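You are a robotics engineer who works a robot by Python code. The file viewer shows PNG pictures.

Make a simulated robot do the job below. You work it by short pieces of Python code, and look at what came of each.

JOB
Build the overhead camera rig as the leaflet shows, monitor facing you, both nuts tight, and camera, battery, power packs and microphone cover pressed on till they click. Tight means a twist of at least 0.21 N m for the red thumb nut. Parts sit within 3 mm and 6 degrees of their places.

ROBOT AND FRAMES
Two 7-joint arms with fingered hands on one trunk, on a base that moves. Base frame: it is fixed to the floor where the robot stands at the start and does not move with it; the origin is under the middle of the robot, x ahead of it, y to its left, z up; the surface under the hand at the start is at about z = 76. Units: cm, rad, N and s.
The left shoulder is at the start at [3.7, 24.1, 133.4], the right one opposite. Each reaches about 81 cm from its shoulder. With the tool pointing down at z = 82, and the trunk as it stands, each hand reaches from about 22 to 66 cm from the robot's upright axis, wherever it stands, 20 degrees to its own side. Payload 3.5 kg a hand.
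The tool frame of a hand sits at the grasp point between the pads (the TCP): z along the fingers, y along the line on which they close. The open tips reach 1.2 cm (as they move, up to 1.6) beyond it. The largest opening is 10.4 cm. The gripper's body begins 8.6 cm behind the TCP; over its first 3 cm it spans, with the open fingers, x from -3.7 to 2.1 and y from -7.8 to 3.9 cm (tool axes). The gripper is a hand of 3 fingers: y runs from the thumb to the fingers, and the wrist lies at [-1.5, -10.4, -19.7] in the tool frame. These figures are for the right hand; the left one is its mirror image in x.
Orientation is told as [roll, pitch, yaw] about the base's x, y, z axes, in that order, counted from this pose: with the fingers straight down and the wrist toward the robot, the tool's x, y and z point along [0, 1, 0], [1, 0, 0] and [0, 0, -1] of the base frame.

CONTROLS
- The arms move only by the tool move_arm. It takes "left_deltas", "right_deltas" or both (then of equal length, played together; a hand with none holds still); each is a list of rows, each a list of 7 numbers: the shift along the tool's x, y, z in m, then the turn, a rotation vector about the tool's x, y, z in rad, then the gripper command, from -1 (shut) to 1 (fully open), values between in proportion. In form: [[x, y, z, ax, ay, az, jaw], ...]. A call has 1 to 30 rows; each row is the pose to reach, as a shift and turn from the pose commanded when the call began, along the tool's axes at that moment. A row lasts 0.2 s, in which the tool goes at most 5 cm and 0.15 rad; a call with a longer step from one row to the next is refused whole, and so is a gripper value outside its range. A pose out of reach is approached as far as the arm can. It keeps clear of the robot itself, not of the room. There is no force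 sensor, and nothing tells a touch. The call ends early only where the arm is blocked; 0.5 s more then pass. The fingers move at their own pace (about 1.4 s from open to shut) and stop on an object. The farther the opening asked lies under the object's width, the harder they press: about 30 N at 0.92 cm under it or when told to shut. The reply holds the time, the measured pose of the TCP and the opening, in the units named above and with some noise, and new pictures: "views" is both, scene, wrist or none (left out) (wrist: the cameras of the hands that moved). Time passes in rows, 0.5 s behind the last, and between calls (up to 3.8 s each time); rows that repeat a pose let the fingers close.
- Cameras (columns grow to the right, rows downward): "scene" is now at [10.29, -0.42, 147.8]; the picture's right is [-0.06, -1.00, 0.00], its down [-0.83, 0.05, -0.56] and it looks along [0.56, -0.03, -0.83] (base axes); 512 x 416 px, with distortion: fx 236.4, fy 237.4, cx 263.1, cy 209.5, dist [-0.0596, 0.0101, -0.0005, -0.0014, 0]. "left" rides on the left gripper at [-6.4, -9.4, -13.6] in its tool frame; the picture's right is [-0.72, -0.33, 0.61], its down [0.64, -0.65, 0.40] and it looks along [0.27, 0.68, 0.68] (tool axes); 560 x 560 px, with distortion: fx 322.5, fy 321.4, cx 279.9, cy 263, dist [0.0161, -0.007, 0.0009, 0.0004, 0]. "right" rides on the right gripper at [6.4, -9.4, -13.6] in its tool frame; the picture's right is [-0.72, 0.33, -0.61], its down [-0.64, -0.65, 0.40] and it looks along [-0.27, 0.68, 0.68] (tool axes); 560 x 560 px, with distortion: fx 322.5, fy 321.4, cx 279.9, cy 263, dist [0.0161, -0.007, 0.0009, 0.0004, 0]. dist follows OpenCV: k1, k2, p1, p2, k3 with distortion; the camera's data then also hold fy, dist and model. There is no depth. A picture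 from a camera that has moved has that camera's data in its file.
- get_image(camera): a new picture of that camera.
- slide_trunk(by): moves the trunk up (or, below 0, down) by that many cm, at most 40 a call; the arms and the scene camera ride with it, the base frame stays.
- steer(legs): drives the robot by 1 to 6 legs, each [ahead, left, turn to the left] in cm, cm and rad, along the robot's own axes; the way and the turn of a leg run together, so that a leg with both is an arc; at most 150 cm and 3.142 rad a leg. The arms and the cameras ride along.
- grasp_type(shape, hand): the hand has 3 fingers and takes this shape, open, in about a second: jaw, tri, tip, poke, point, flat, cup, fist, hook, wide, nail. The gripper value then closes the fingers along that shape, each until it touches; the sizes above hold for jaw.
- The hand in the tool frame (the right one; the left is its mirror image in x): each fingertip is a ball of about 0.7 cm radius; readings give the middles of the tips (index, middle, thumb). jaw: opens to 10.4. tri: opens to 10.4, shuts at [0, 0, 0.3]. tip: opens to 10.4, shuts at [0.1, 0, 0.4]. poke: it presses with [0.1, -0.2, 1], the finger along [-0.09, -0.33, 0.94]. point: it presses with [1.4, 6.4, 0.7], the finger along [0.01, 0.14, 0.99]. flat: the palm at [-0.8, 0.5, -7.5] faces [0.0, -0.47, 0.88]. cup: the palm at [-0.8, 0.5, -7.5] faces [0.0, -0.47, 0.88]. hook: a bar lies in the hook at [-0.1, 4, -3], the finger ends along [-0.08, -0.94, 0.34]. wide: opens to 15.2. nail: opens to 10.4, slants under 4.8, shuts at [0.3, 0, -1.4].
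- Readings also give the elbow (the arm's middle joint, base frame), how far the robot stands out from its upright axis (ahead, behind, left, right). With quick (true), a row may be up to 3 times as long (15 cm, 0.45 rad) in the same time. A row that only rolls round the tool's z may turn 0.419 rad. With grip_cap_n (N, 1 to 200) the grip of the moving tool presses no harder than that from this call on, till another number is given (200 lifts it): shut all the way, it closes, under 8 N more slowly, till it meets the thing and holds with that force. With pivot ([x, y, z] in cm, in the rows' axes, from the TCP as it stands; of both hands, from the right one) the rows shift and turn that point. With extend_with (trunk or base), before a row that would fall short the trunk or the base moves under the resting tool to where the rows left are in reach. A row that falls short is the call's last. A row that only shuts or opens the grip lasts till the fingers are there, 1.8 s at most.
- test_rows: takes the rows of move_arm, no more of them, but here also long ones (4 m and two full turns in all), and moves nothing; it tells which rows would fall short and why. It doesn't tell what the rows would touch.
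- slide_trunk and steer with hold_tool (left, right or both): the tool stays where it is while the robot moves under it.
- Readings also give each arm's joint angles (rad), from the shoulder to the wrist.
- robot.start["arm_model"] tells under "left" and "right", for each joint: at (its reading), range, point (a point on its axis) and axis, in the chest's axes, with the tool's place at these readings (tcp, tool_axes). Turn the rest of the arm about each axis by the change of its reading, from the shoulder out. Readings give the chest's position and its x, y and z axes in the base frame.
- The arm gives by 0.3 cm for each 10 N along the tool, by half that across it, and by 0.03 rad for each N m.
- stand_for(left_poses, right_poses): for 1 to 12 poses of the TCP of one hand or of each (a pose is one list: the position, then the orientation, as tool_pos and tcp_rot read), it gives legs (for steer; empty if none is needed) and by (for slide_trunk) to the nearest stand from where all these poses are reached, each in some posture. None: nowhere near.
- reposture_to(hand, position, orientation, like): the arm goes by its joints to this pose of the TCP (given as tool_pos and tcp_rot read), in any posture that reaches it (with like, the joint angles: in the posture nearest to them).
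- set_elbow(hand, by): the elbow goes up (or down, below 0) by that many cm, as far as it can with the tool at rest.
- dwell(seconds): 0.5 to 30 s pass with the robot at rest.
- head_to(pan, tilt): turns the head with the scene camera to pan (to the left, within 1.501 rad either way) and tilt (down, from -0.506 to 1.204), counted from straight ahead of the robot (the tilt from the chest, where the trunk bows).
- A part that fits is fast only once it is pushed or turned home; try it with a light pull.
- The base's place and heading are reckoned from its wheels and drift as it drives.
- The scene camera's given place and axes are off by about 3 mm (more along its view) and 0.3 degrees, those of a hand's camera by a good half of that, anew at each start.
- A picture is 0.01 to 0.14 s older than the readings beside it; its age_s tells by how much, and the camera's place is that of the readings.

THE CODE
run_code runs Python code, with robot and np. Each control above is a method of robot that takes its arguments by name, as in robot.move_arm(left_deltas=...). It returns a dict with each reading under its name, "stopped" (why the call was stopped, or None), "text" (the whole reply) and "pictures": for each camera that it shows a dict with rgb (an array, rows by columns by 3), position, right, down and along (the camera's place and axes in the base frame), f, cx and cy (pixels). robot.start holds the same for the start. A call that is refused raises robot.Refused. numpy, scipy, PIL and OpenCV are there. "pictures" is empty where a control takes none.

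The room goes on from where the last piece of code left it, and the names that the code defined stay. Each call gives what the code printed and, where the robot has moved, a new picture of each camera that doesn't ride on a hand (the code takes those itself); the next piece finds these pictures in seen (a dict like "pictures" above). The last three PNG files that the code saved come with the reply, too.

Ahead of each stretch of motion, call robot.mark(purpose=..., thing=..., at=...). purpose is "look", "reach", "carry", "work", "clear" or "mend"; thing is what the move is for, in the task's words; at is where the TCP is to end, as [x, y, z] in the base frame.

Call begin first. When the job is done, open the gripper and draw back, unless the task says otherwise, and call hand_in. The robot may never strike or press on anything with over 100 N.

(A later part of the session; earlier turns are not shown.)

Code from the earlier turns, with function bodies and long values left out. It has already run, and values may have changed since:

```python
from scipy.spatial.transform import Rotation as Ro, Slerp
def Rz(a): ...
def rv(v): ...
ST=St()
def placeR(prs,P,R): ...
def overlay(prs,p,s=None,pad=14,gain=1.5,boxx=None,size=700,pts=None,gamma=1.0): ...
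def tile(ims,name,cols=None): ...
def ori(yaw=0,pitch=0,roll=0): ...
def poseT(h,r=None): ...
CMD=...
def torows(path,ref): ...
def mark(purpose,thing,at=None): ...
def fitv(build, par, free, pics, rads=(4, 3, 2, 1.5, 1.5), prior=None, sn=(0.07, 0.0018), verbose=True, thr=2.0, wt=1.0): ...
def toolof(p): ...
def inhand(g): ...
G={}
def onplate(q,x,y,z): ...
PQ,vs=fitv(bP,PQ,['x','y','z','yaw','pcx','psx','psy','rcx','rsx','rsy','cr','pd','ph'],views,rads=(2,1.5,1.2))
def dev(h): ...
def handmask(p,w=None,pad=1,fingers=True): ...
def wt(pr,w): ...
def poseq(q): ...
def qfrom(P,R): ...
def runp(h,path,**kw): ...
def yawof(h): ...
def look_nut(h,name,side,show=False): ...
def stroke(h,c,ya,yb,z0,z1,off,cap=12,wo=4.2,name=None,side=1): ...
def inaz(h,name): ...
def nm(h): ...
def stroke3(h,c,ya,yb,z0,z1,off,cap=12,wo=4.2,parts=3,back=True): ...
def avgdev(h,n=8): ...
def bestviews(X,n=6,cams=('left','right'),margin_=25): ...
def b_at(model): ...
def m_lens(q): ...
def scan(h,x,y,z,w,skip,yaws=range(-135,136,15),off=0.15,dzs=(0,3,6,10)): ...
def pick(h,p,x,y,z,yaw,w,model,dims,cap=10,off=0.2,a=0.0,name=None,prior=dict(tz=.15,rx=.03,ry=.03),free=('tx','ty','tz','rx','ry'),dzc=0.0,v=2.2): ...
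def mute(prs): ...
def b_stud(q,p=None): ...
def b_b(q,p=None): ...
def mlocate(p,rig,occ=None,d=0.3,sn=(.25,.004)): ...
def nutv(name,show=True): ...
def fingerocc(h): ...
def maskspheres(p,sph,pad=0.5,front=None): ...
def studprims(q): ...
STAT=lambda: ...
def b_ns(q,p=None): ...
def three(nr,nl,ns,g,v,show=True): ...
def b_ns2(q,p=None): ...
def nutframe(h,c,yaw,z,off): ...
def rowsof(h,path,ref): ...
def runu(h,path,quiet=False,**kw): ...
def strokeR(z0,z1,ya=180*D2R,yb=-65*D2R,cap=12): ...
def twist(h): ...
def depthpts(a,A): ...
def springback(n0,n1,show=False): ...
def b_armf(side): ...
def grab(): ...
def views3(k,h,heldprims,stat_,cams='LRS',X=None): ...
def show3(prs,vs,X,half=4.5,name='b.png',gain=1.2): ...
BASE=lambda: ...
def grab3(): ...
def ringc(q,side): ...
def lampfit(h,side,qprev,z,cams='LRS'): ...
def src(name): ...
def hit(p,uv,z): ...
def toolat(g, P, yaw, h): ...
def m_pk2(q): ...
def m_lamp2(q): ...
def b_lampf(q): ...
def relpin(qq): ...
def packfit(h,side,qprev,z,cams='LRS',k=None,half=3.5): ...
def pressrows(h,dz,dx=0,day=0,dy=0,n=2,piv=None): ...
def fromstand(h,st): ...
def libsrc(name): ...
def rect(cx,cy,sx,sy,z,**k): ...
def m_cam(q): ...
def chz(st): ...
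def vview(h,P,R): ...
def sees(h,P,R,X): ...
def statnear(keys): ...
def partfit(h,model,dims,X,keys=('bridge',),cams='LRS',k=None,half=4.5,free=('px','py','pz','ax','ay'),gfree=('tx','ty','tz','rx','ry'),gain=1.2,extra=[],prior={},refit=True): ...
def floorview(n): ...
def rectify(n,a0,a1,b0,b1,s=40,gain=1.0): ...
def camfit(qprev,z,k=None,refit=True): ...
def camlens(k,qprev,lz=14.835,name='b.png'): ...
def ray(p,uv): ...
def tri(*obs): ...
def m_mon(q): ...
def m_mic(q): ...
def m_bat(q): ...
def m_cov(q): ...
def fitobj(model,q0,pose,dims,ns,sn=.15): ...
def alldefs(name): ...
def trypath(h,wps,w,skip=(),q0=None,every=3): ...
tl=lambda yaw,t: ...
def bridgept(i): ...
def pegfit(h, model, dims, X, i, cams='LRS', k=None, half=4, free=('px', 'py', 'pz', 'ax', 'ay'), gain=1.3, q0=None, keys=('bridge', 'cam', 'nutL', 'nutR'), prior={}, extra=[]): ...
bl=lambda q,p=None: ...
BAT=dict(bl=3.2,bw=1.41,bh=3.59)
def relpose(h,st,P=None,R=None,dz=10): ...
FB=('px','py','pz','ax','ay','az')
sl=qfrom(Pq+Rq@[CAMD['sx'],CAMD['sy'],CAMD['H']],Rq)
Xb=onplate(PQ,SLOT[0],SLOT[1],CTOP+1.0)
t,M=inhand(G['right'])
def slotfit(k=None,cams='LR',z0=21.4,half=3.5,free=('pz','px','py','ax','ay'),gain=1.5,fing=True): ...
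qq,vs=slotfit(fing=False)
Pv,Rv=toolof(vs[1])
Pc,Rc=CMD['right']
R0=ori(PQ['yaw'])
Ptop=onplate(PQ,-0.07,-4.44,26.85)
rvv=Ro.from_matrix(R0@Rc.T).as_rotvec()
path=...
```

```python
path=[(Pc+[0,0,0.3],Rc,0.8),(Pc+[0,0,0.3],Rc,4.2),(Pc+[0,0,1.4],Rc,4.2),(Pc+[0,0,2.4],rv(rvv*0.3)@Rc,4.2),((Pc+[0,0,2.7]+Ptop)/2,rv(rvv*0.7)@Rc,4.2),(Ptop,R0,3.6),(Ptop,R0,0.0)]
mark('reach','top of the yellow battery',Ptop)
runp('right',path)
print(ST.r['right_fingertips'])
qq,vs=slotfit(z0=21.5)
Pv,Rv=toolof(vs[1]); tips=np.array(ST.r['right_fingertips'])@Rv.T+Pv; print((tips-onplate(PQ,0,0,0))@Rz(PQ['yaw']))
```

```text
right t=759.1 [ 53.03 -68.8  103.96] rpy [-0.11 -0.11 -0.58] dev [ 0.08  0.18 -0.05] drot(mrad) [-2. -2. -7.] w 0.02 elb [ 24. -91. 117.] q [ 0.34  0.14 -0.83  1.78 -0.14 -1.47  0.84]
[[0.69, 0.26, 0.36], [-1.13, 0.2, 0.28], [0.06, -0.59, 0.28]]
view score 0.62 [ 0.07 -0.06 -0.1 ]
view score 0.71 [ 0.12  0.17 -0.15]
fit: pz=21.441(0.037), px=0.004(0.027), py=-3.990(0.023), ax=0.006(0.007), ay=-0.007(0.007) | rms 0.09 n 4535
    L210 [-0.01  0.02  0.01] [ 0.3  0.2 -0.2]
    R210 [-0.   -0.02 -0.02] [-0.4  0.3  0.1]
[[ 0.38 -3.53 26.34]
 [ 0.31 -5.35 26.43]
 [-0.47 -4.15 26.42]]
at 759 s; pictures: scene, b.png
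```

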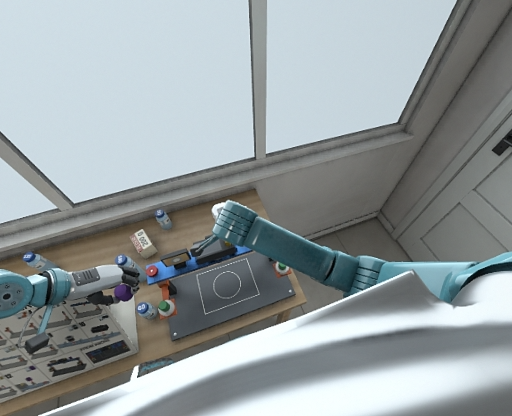

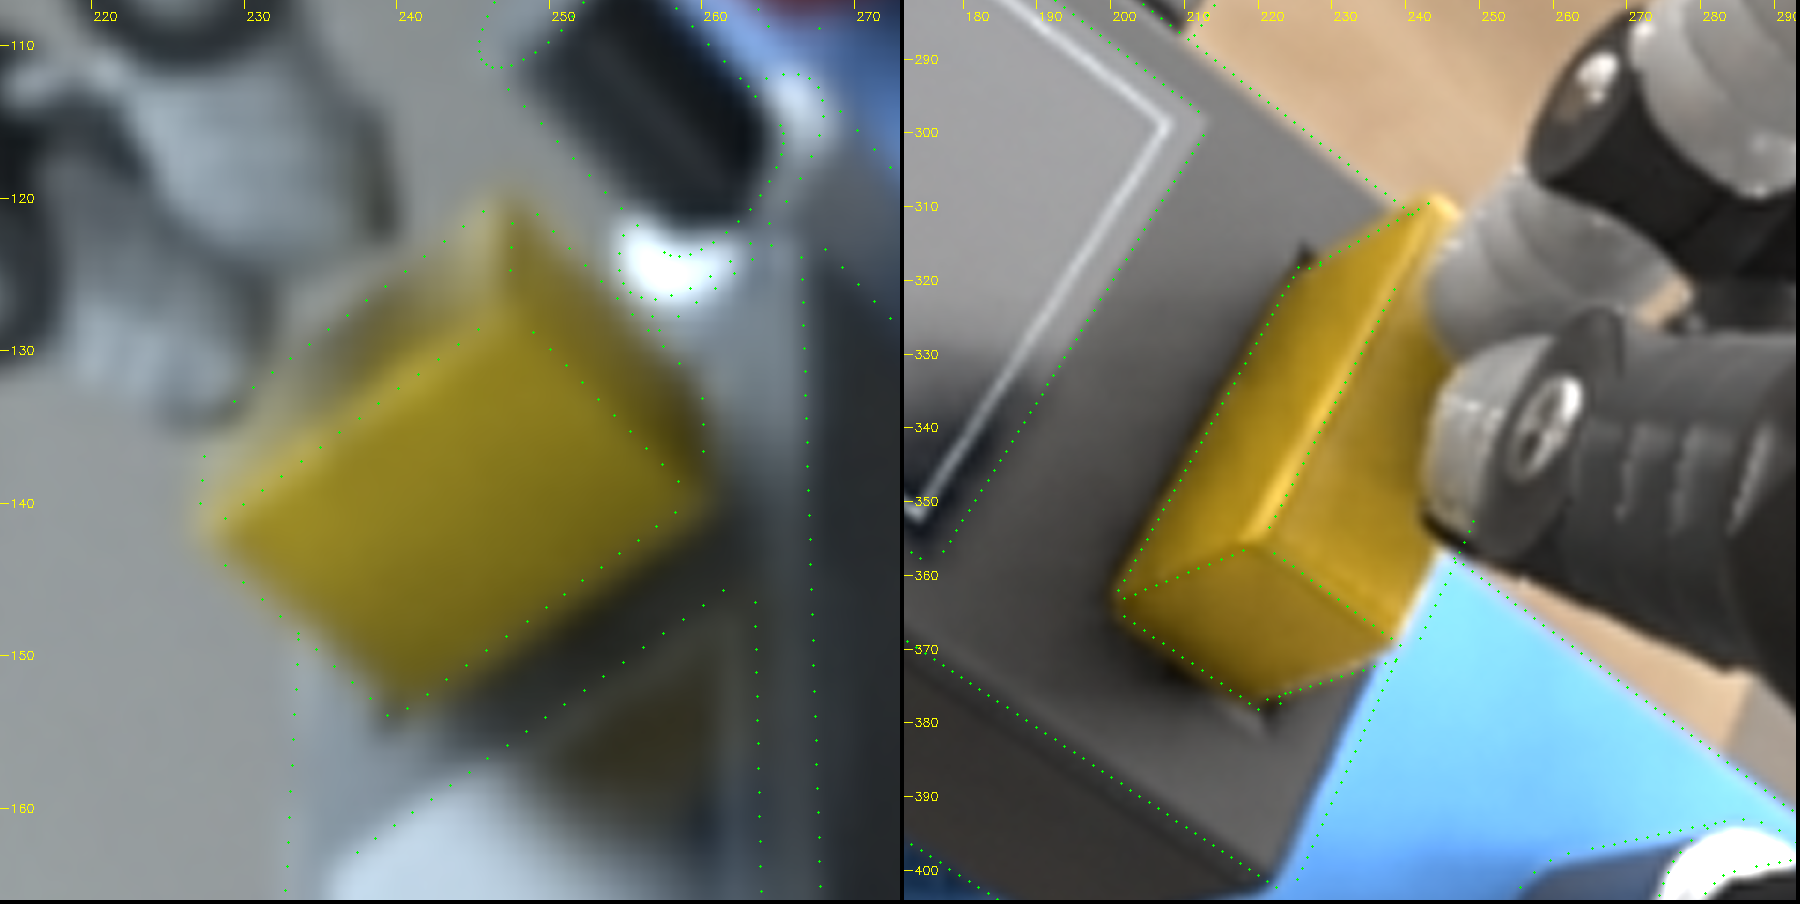

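```python
mark('work','yellow battery, press till it clicks',CMD['right'][0]+[0,0,-1.9])
Pc,Rc=CMD['right']
path=[(Pc+[0,-0.15,-0.5],Rc,0.0),(Pc+[0,-0.15,-0.95],Rc,0.0),(Pc+[0,-0.15,-1.35],Rc,0.0),(Pc+[0,-0.15,-1.7],Rc,0.0)]
runp('right',path,grip_cap_n=25)
print(ST.r['right_fingertips'])
qq,vs=slotfit(z0=21.0)
Pv,Rv=toolof(vs[1]); tips=np.array(ST.r['right_fingertips'])@Rv.T+Pv; print((tips-onplate(PQ,0,0,0))@Rz(PQ['yaw']))
```

```text
right t=760.3 [ 53.24 -68.95 102.78] rpy [ 0.11 -0.57 -0.52] dev [0.3  0.18 0.47] drot(mrad) [  2. -10.  -6.] w 0.02 elb [ 24. -91. 117.] q [ 0.33  0.14 -0.83  1.75 -0.16 -1.42  0.85]
[[0.62, -0.03, 0.3], [-1.16, 0.23, 0.25], [-0.23, 0.01, 0.05]]
view score 0.63 [ 0.16 -0.06 -0.03]
view score 0.69 [ 0.24  0.07 -0.16]
fit: pz=20.932(0.039), px=-0.038(0.027), py=-4.028(0.024), ax=-0.009(0.008), ay=-0.004(0.008) | rms 0.09 n 4622
    L211 [-0.    0.01  0.01] [0.2 0.2 0.1]
    R211 [-0.   -0.02  0.02] [-0.8  0.1 -0. ]
[[ 0.26 -3.73 25.16]
 [ 0.5  -5.51 25.22]
 [ 0.29 -4.58 25.42]]
at 760 s; pictures: scene, b.png
```

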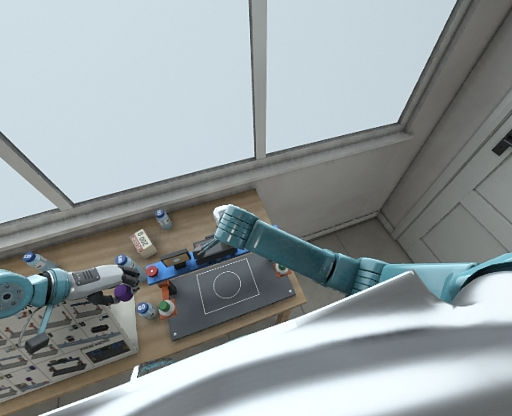

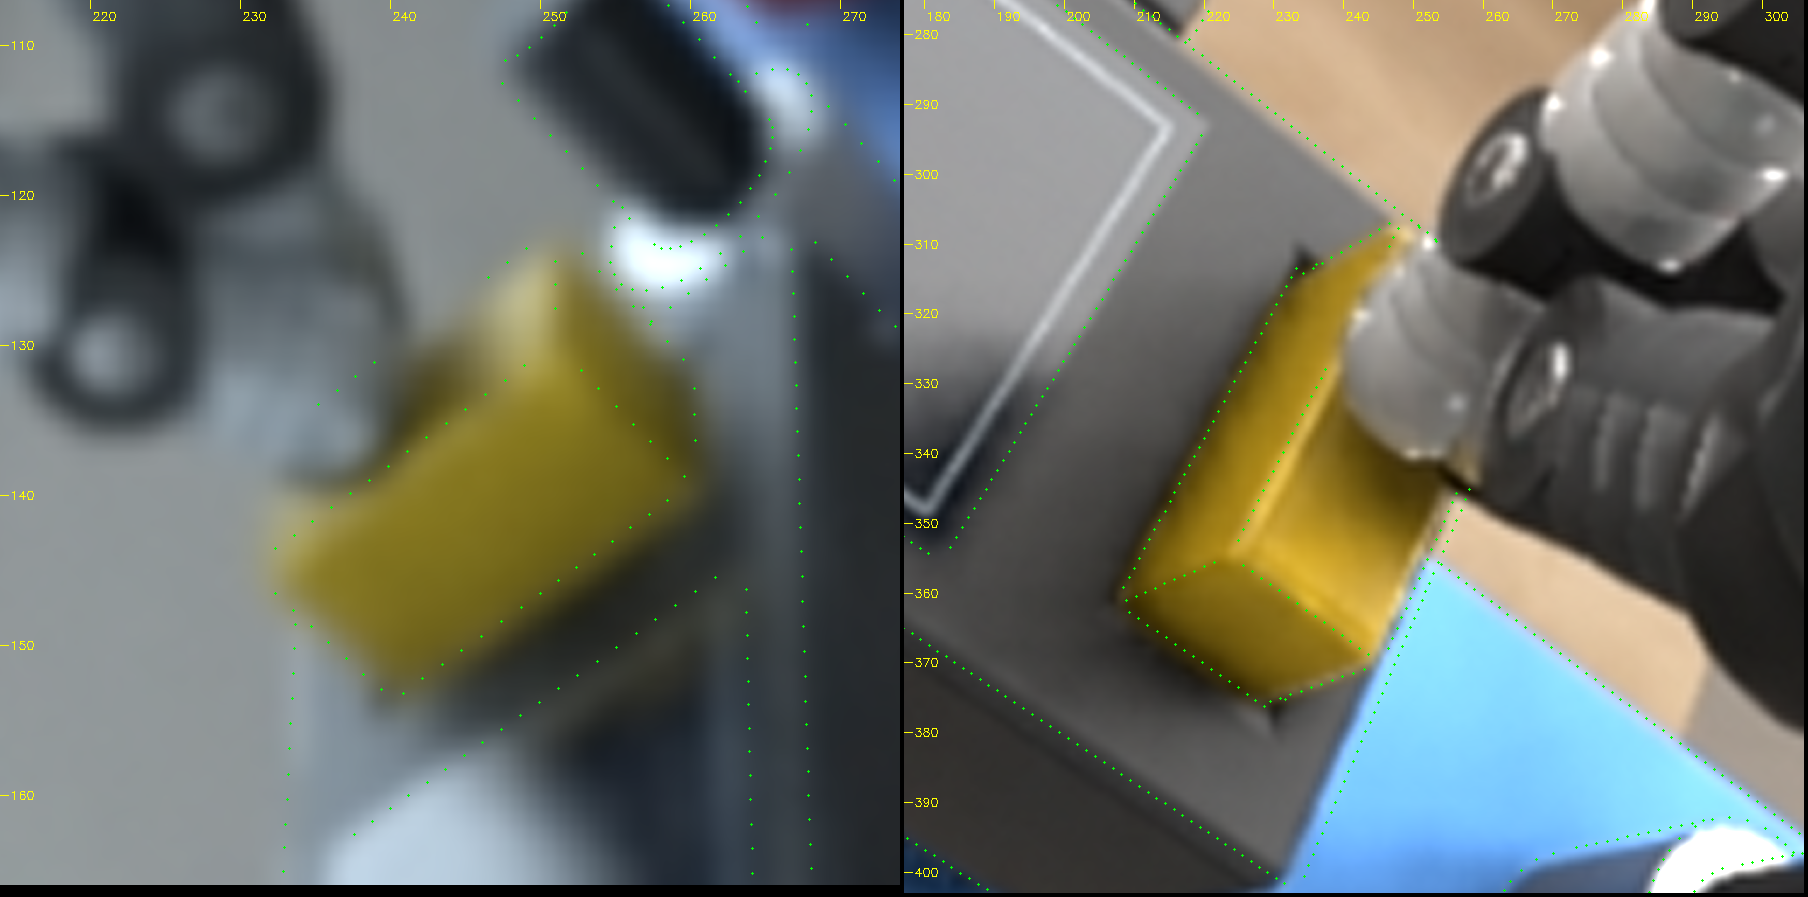

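```python
Pc,Rc=CMD['right']
runp('right',[(Pc+[-0.08,-0.05,-0.2],Rc,0.0),(Pc+[-0.15,-0.1,-0.4],Rc,0.0)])
print(ST.r['right_fingertips'])
qq,vs=slotfit(z0=20.85)
Pv,Rv=toolof(vs[1]); tips=np.array(ST.r['right_fingertips'])@Rv.T+Pv; print((tips-onplate(PQ,0,0,0))@Rz(PQ['yaw']))
```

```text
right t=761.0 [ 53.14 -68.83 102.7 ] rpy [ 0.23 -0.74 -0.58] dev [0.34 0.41 0.79] drot(mrad) [  4. -13.  -7.] w 0.02 elb [ 24. -91. 117.] q [ 0.32  0.14 -0.83  1.75 -0.16 -1.41  0.86]
[[0.62, -0.03, 0.3], [-1.16, 0.23, 0.25], [-0.35, 0.01, 0.0]]
view score 0.62 [ 0.27 -0.06  0.03]
view score 0.69 [ 0.35  0.21 -0.21]
fit: pz=20.746(0.037), px=0.018(0.030), py=-3.991(0.025), ax=0.030(0.009), ay=-0.013(0.008) | rms 0.09 n 4638
    L212 [-0.01  0.02  0.02] [ 0.5  0.3 -0.1]
    R212 [-0.01 -0.02  0.  ] [-0.8  0.4 -0.3]
[[ 0.28 -3.7  25.04]
 [ 0.53 -5.49 25.09]
 [ 0.31 -4.67 25.34]]
at 761 s; pictures: scene, b.png
```

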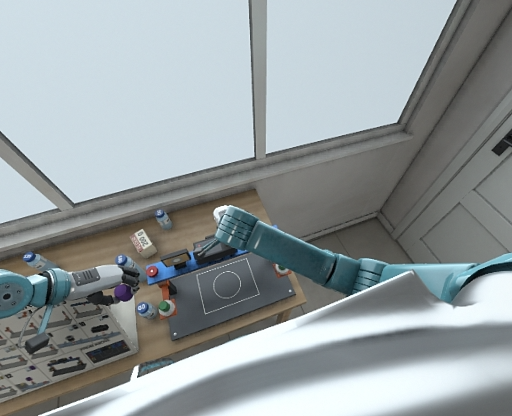

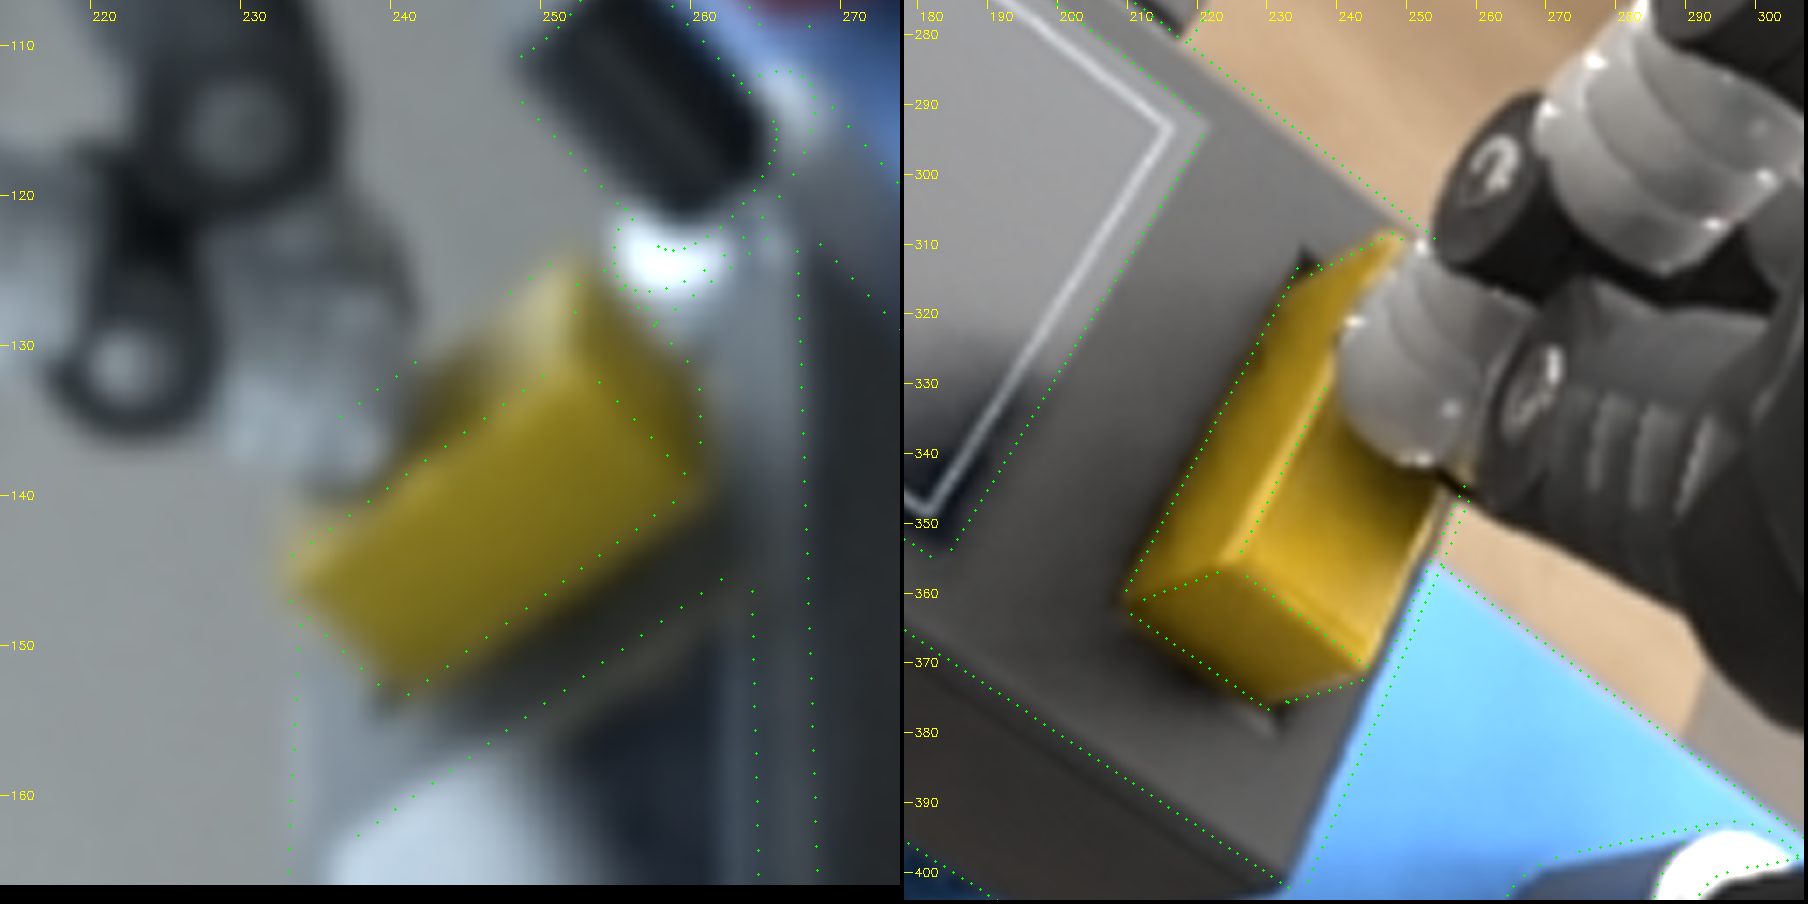

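```python
Pc,Rc=CMD['right']
runp('right',[(Pc+[0.2,0.15,-0.08],Rc,0.0),(Pc+[0.35,0.28,-0.22],Rc,0.0)])
print(ST.r['right_fingertips'])
qq,vs=slotfit(z0=20.8)
Pv,Rv=toolof(vs[1]); tips=np.array(ST.r['right_fingertips'])@Rv.T+Pv; print((tips-onplate(PQ,0,0,0))@Rz(PQ['yaw']))
```

```text
right t=761.7 [ 53.45 -68.87 102.58] rpy [ 0.23 -0.74 -0.69] dev [0.3  0.09 0.89] drot(mrad) [  4. -13.  -9.] w 0.02 elb [ 24. -91. 117.] q [ 0.33  0.13 -0.83  1.73 -0.16 -1.4   0.85]
[[0.6, -0.18, 0.15], [-1.16, 0.23, 0.25], [-0.35, 0.01, 0.0]]
view score 0.63 [-0.14 -0.06 -0.22]
view score 0.70 [ 0.02  0.03 -0.09]
fit: pz=20.707(0.046), px=0.032(0.030), py=-3.991(0.025), ax=0.032(0.009), ay=-0.006(0.009) | rms 0.09 n 4584
    L213 [ 0.02 -0.    0.01] [-0.1 -0.4  0.1]
    R213 [-0.02 -0.02  0.  ] [-0.5  0.5 -0.3]
[[ 0.26 -3.67 25.14]
 [ 0.65 -5.43 25.05]
 [ 0.44 -4.62 25.3 ]]
at 762 s; pictures: scene, b.png
```

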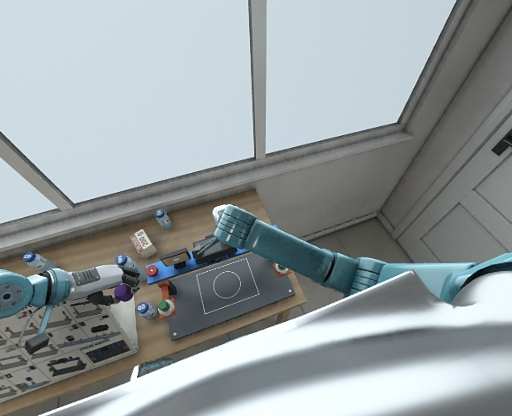

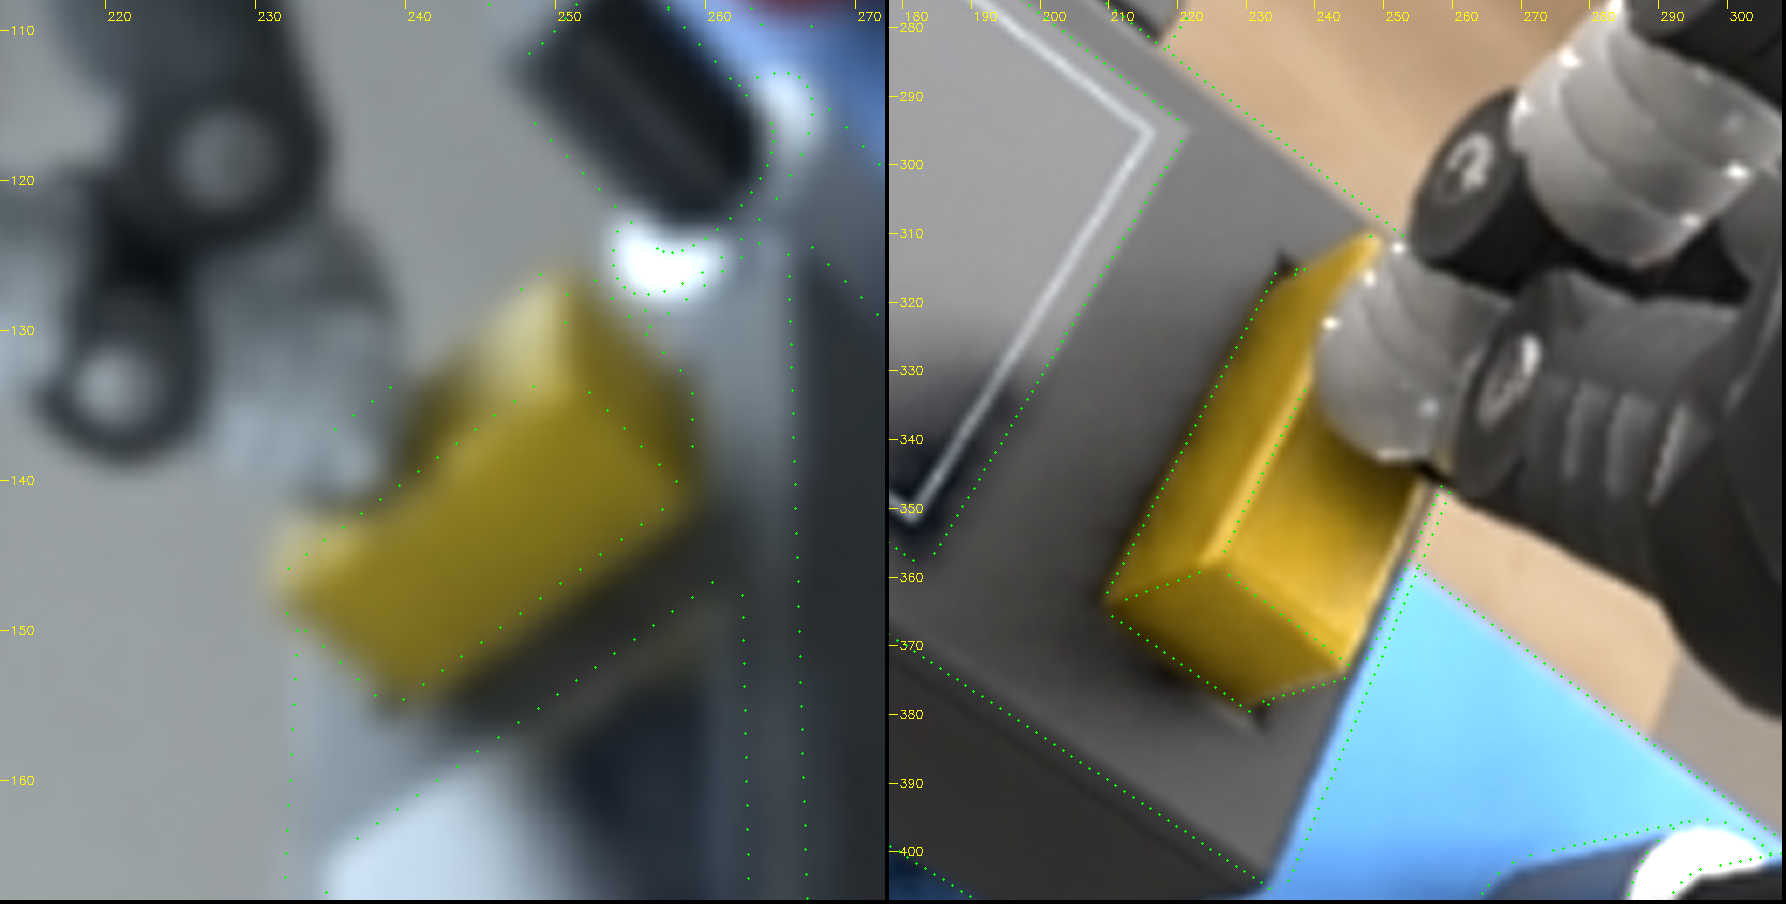

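```python
Pc,Rc=CMD['right']; print(qfrom(Pc,np.eye(3)))
Pu=onplate(PQ,-0.15,-4.55,26.1); Pg=onplate(PQ,-0.15,-4.55,24.38)
path=[(Pc+[-0.2,-0.08,0.4],Rc,0.0),(Pc+[-0.25,-0.1,1.0],Rc,0.0),(Pu,Rc,0.0),(Pu,Rc,4.4),((Pu+Pg)/2,Rc,4.4),(Pg,Rc,4.4)]
mark('reach','yellow battery, for the pull check',Pg)
runp('right',path,grip_cap_n=14)
print(ST.r['right_fingertips'])
qq,vs=slotfit(z0=20.8)
Pv,Rv=toolof(vs[1]); tips=np.array(ST.r['right_fingertips'])@Rv.T+Pv; print((tips-onplate(PQ,0,0,0))@Rz(PQ['yaw']))
```

```text
{'px': np.float64(0.12991757895317269), 'py': np.float64(-4.409455579470171), 'pz': np.float64(24.529999999999987), 'ax': np.float64(0.0), 'ay': np.float64(0.0), 'az': np.float64(0.0027226619792388687)}
right t=764.1 [ 52.89 -69.01 101.67] rpy [-0.17 -0.11 -0.46] dev [0.02 0.08 0.13] drot(mrad) [-3. -2. -5.] w 4.39 elb [ 24. -91. 117.] q [ 0.32  0.14 -0.83  1.72 -0.17 -1.39  0.85]
[[0.62, 2.88, 0.41], [-1.14, 2.85, 0.37], [-0.05, -3.04, 0.21]]
view score 0.64 [ 0.01 -0.01 -0.17]
view score 0.69 [ 0.08 -0.02 -0.08]
fit: pz=20.652(0.026), px=-0.048(0.026), py=-4.013(0.024), ax=0.012(0.007), ay=0.003(0.008) | rms 0.09 n 4547
    L214 [-0.01  0.02  0.06] [ 0.3  0.6 -0.1]
    R214 [ 0.03  0.01 -0.03] [ 0.3 -0.2  0.4]
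[[ 2.88 -3.81 24.02]
 [ 2.84 -5.57 24.07]
 [-3.04 -4.43 24.2 ]]
at 764 s; pictures: scene, b.png
```

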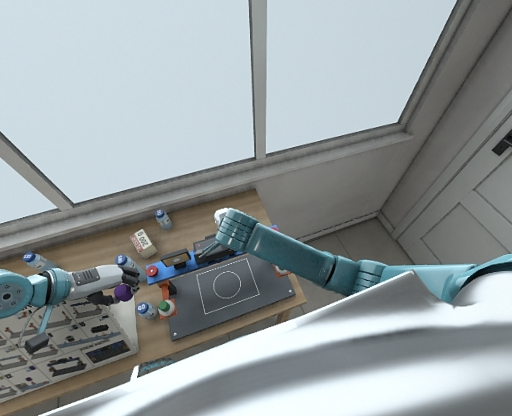

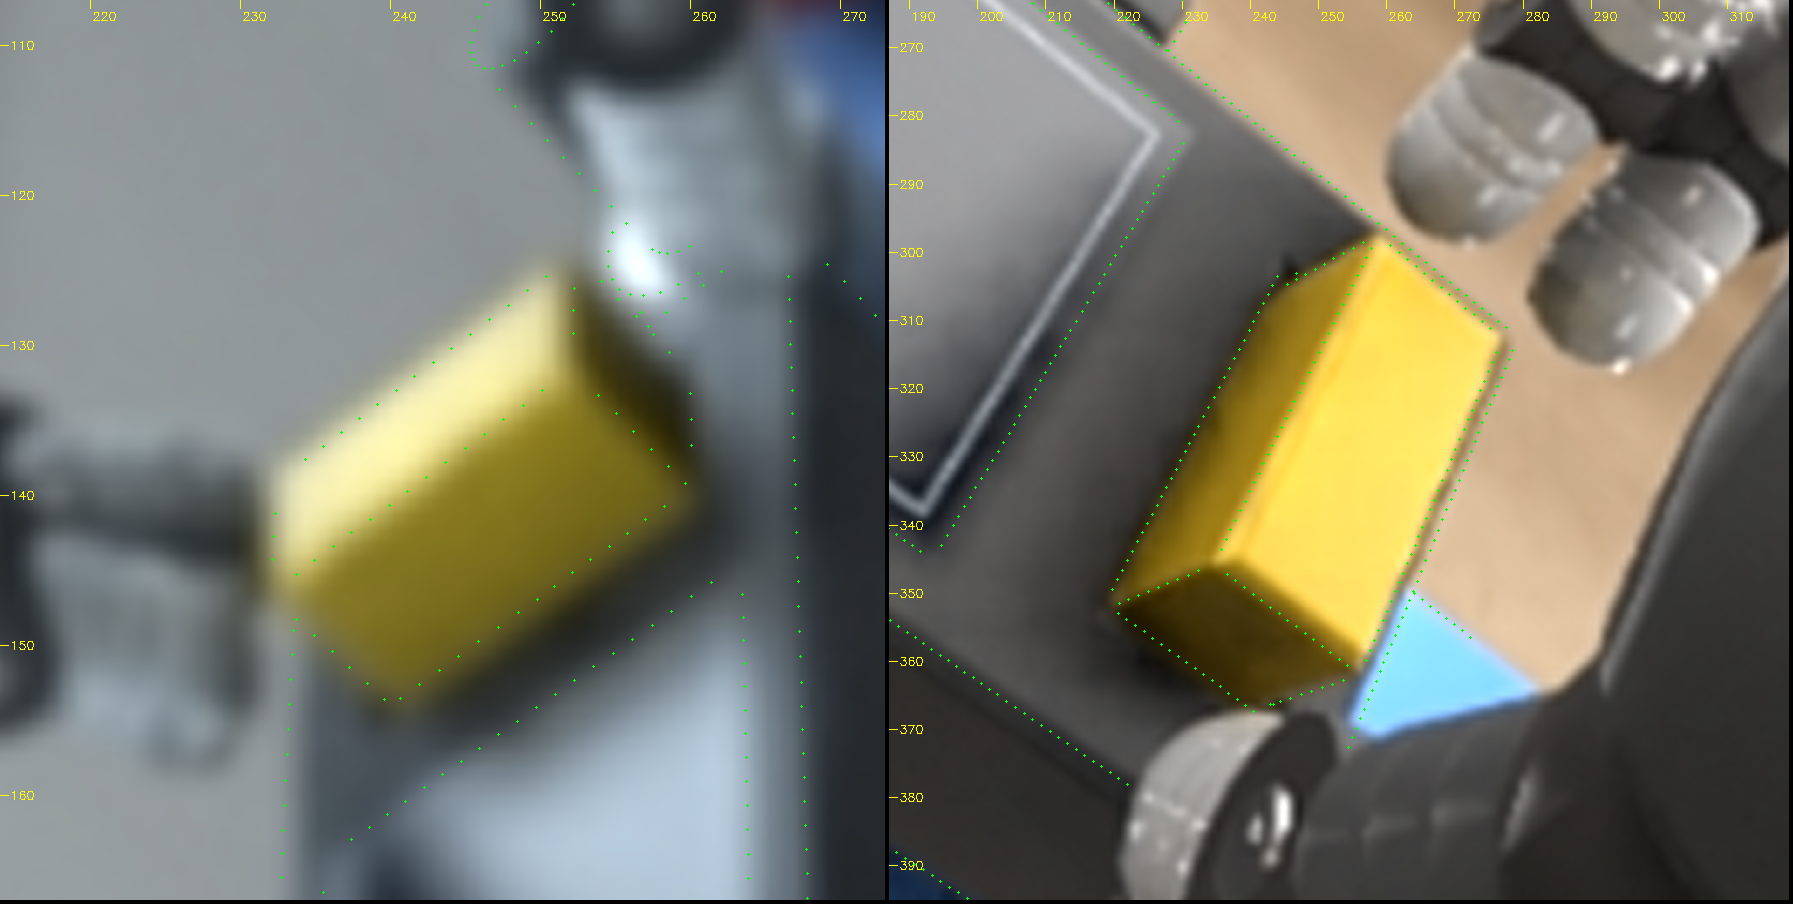

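```python
Pc,Rc=CMD['right']
mark('work','yellow battery, light pull',Pc+[0,0,0.2])
Pg=Pc+[0,0.08,-0.28]
runp('right',[(Pg,Rc,4.4),(Pg,Rc,2.2)],grip_cap_n=14)
print(ST.r['right_fingertips'])
qq0,vs=slotfit(z0=20.7)
Pv,Rv=toolof(vs[1]); tips=np.array(ST.r['right_fingertips'])@Rv.T+Pv; print((tips-onplate(PQ,0,0,0))@Rz(PQ['yaw']))
pA=vs[1]
runp('right',[(Pg+[0,0,0.25],Rc,2.2),(Pg+[0,0,0.5],Rc,2.2)])
print(ST.r['right_fingertips'])
qq,vs=slotfit(z0=20.7)
Pv,Rv=toolof(vs[1]); tips=np.array(ST.r['right_fingertips'])@Rv.T+Pv; print((tips-onplate(PQ,0,0,0))@Rz(PQ['yaw']))
pB=vs[1]
tile([overlay([],x,boxx=(170,250,330,410),size=900,gain=1.4) for x in (pA,pB)],'a.png')
```

```text
right t=765.2 [ 52.98 -68.93 101.24] rpy [-0.11 -0.17 -0.41] dev [ 0.11  0.08 -0.02] drot(mrad) [-2. -3. -4.] w 3.84 elb [ 23. -91. 117.] q [ 0.31  0.14 -0.83  1.71 -0.17 -1.38  0.86]
[[0.57, 2.65, 0.31], [-1.06, 2.77, 0.44], [0.0, -2.41, 0.35]]
view score 0.64 [ 0.19  0.01 -0.05]
view score 0.70 [ 0.26  0.07 -0.17]
fit: pz=20.686(0.027), px=-0.017(0.029), py=-4.015(0.026), ax=0.009(0.007), ay=0.022(0.006) | rms 0.09 n 4543
    L215 [-0.02  0.02  0.05] [ 0.3  0.7 -0.7]
    R215 [ 0.01 -0.   -0.01] [-0.2 -0.   0.2]
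[[ 2.76 -3.77 23.81]
 [ 2.87 -5.4  23.68]
 [-2.3  -4.3  23.78]]
right t=766.2 [ 52.89 -68.98 101.7 ] rpy [-0.17 -0.11 -0.52] dev [ 0.02  0.03 -0.06] drot(mrad) [-3. -2. -6.] w 2.87 elb [ 24. -91. 117.] q [ 0.31  0.14 -0.83  1.72 -0.17 -1.39  0.85]
[[0.61, 2.21, 0.38], [-1.09, 1.85, 0.19], [0.06, -1.86, 0.19]]
view score 0.63 [-0.19 -0.01 -0.33]
view score 0.67 [-0.12  0.14 -0.31]
fit: pz=20.695(0.031), px=-0.025(0.030), py=-4.010(0.025), ax=0.006(0.007), ay=0.014(0.010) | rms 0.08 n 4499
    L216 [0.01 0.01 0.03] [ 0.1 -0.1  0. ]
    R216 [ 0.02 -0.   -0.01] [-0.1 -0.1  0.2]
[[ 2.06 -3.78 23.96]
 [ 1.68 -5.47 24.17]
 [-2.02 -4.29 24.12]]
at 766 s; pictures: scene, b.png, a.png
```

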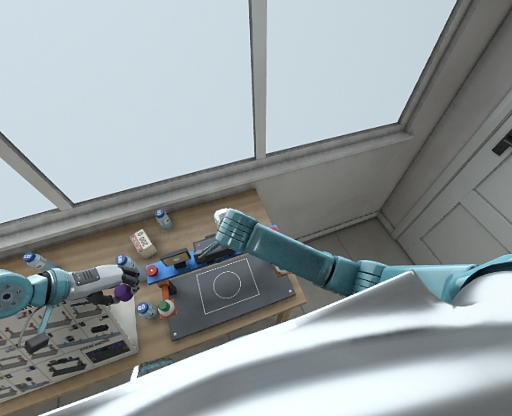

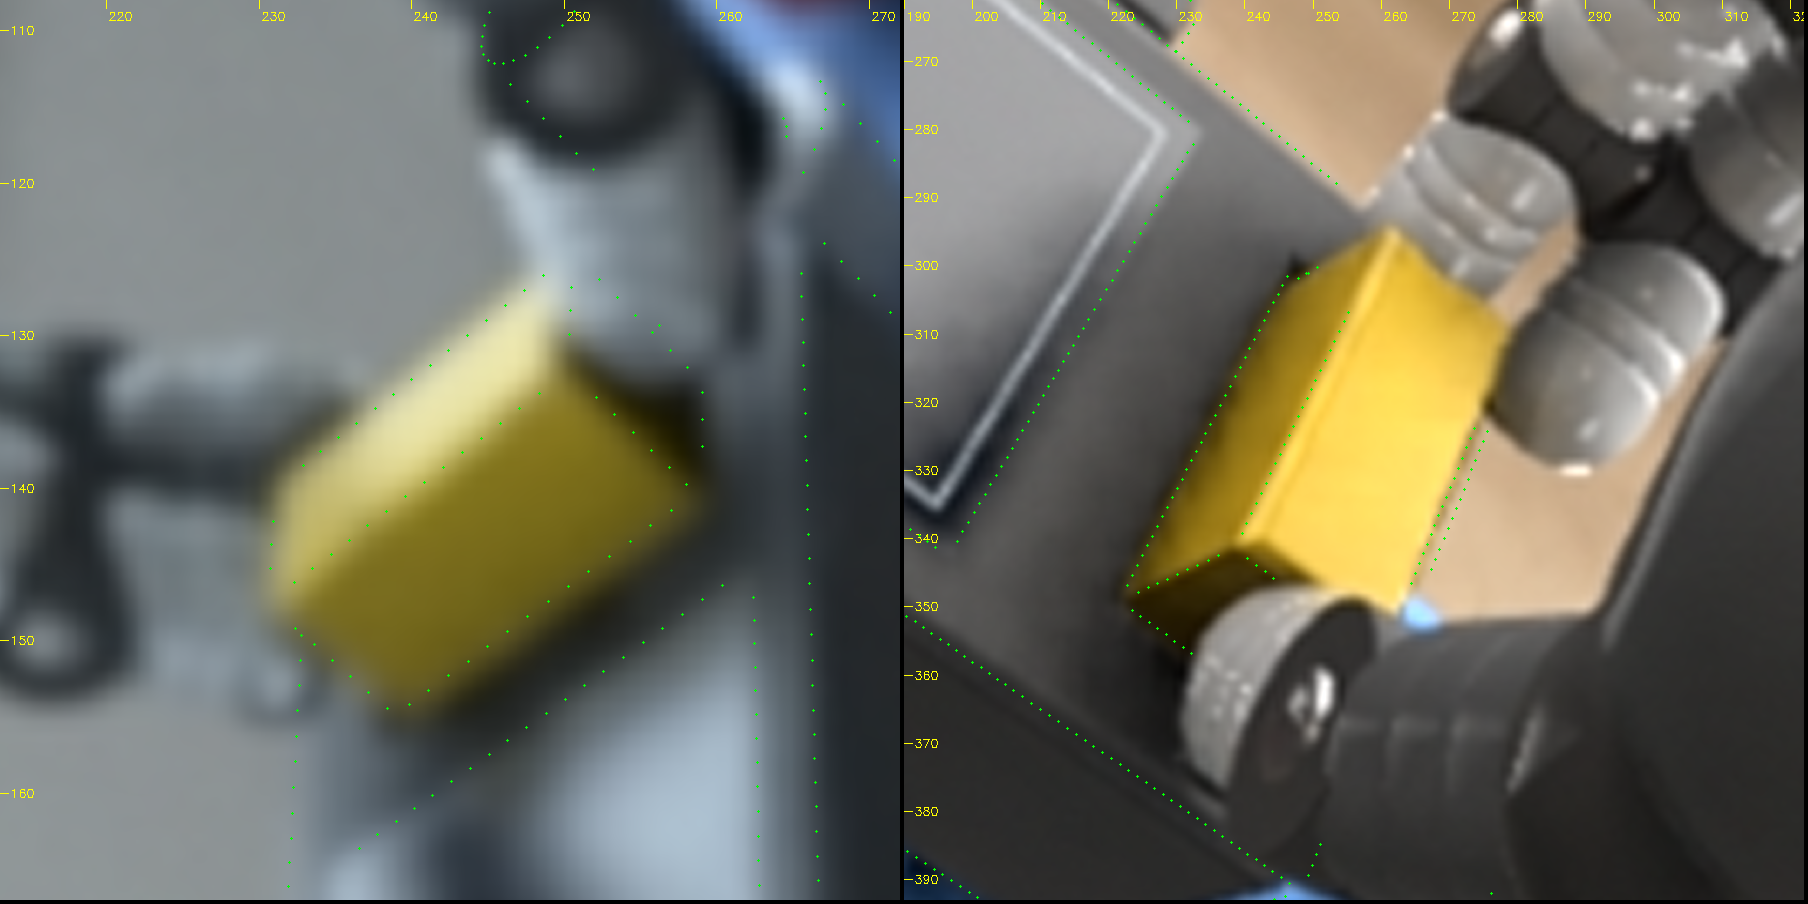

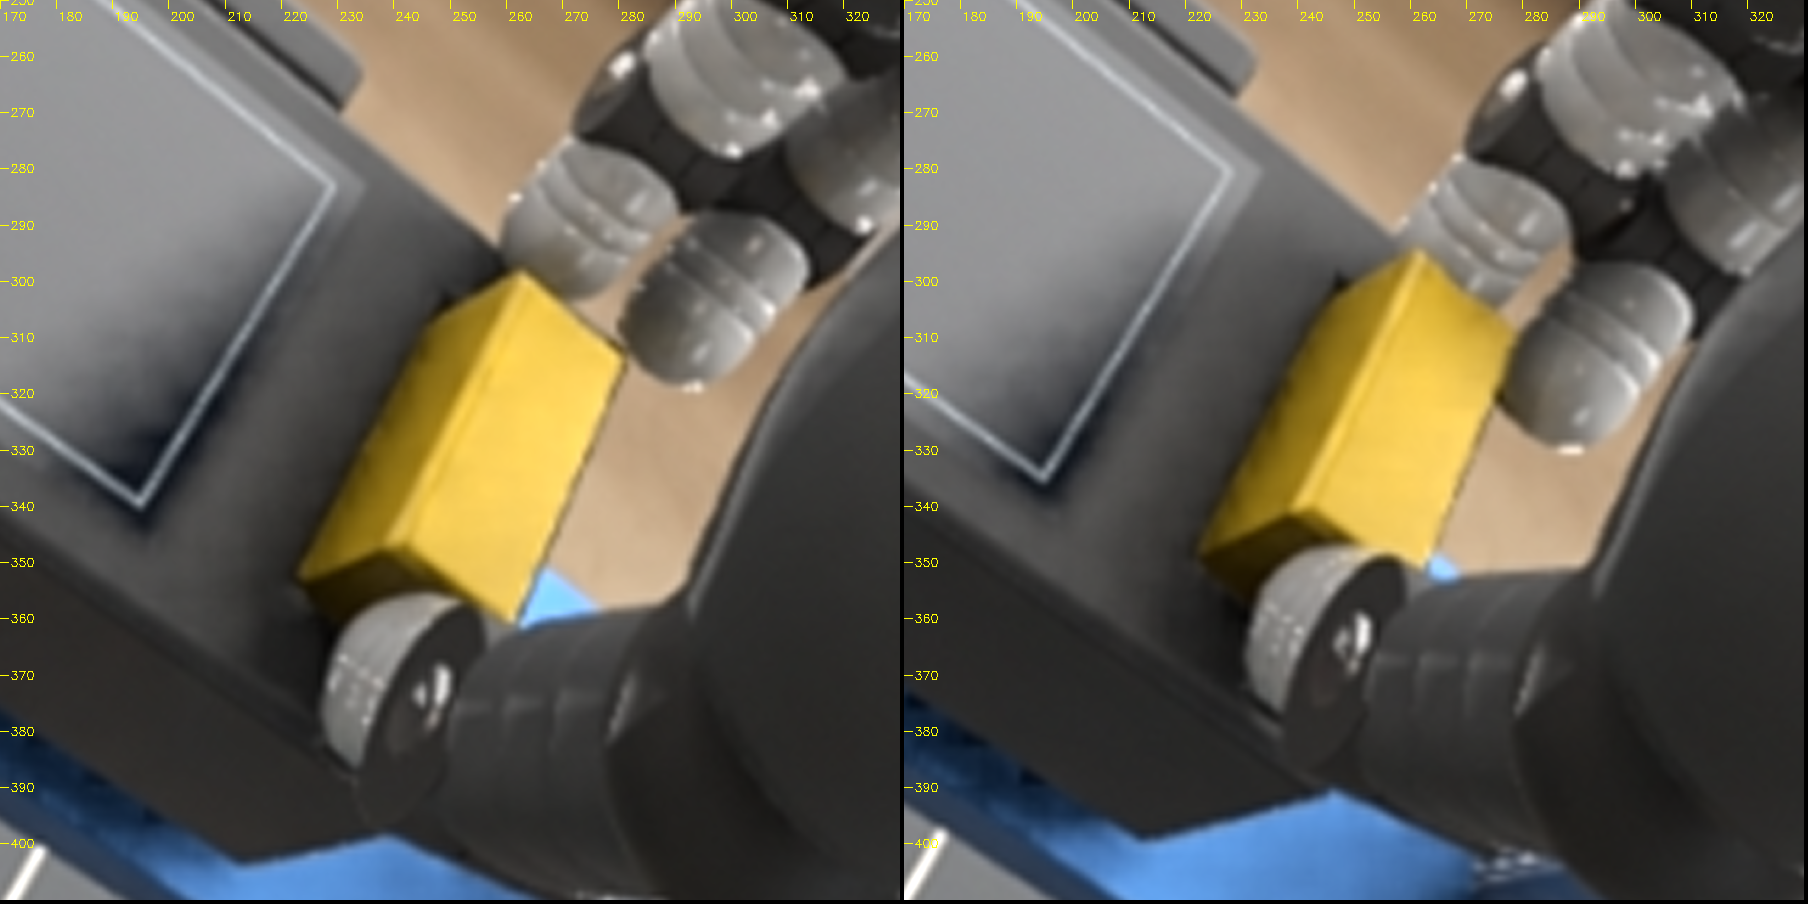

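```python
Pc,Rc=CMD['right']
runp('right',[(Pc+[-0.08,0,0.2],Rc,2.2),(Pc+[-0.12,0,0.38],Rc,2.2)])
print(ST.r['right_fingertips'])
qq,vs=slotfit(z0=20.7)
Pv,Rv=toolof(vs[1]); tips=np.array(ST.r['right_fingertips'])@Rv.T+Pv; print((tips-onplate(PQ,0,0,0))@Rz(PQ['yaw']))
pC=vs[1]
tile([overlay([],x,boxx=(170,250,330,410),size=900,gain=1.4) for x in (pB,pC)],'a.png')
```

```text
right t=767.1 [ 52.98 -68.8  102.16] rpy [-0.06 -0.11 -0.24] dev [0.24 0.22 0.02] drot(mrad) [-1. -2. -1.] w 2.5 elb [ 24. -91. 117.] q [ 0.32  0.14 -0.83  1.74 -0.16 -1.41  0.84]
[[0.58, 2.33, 0.39], [-1.19, 1.6, 0.2], [-0.09, -1.92, 0.34]]
view score 0.60 [ 0.02 -0.02 -0.19]
view score 0.64 [ 0.07  0.12 -0.12]
fit: pz=21.194(0.033), px=0.010(0.031), py=-3.977(0.025), ax=-0.024(0.008), ay=0.028(0.009) | rms 0.09 n 4502
    L217 [ 0.01 -0.    0.03] [ 0.1 -0.   0.4]
    R217 [ 0.   -0.01 -0.01] [-0.3  0.2  0.1]
[[ 2.32 -3.69 24.47]
 [ 1.59 -5.46 24.67]
 [-1.93 -4.36 24.51]]
at 767 s; pictures: scene, b.png, a.png
```

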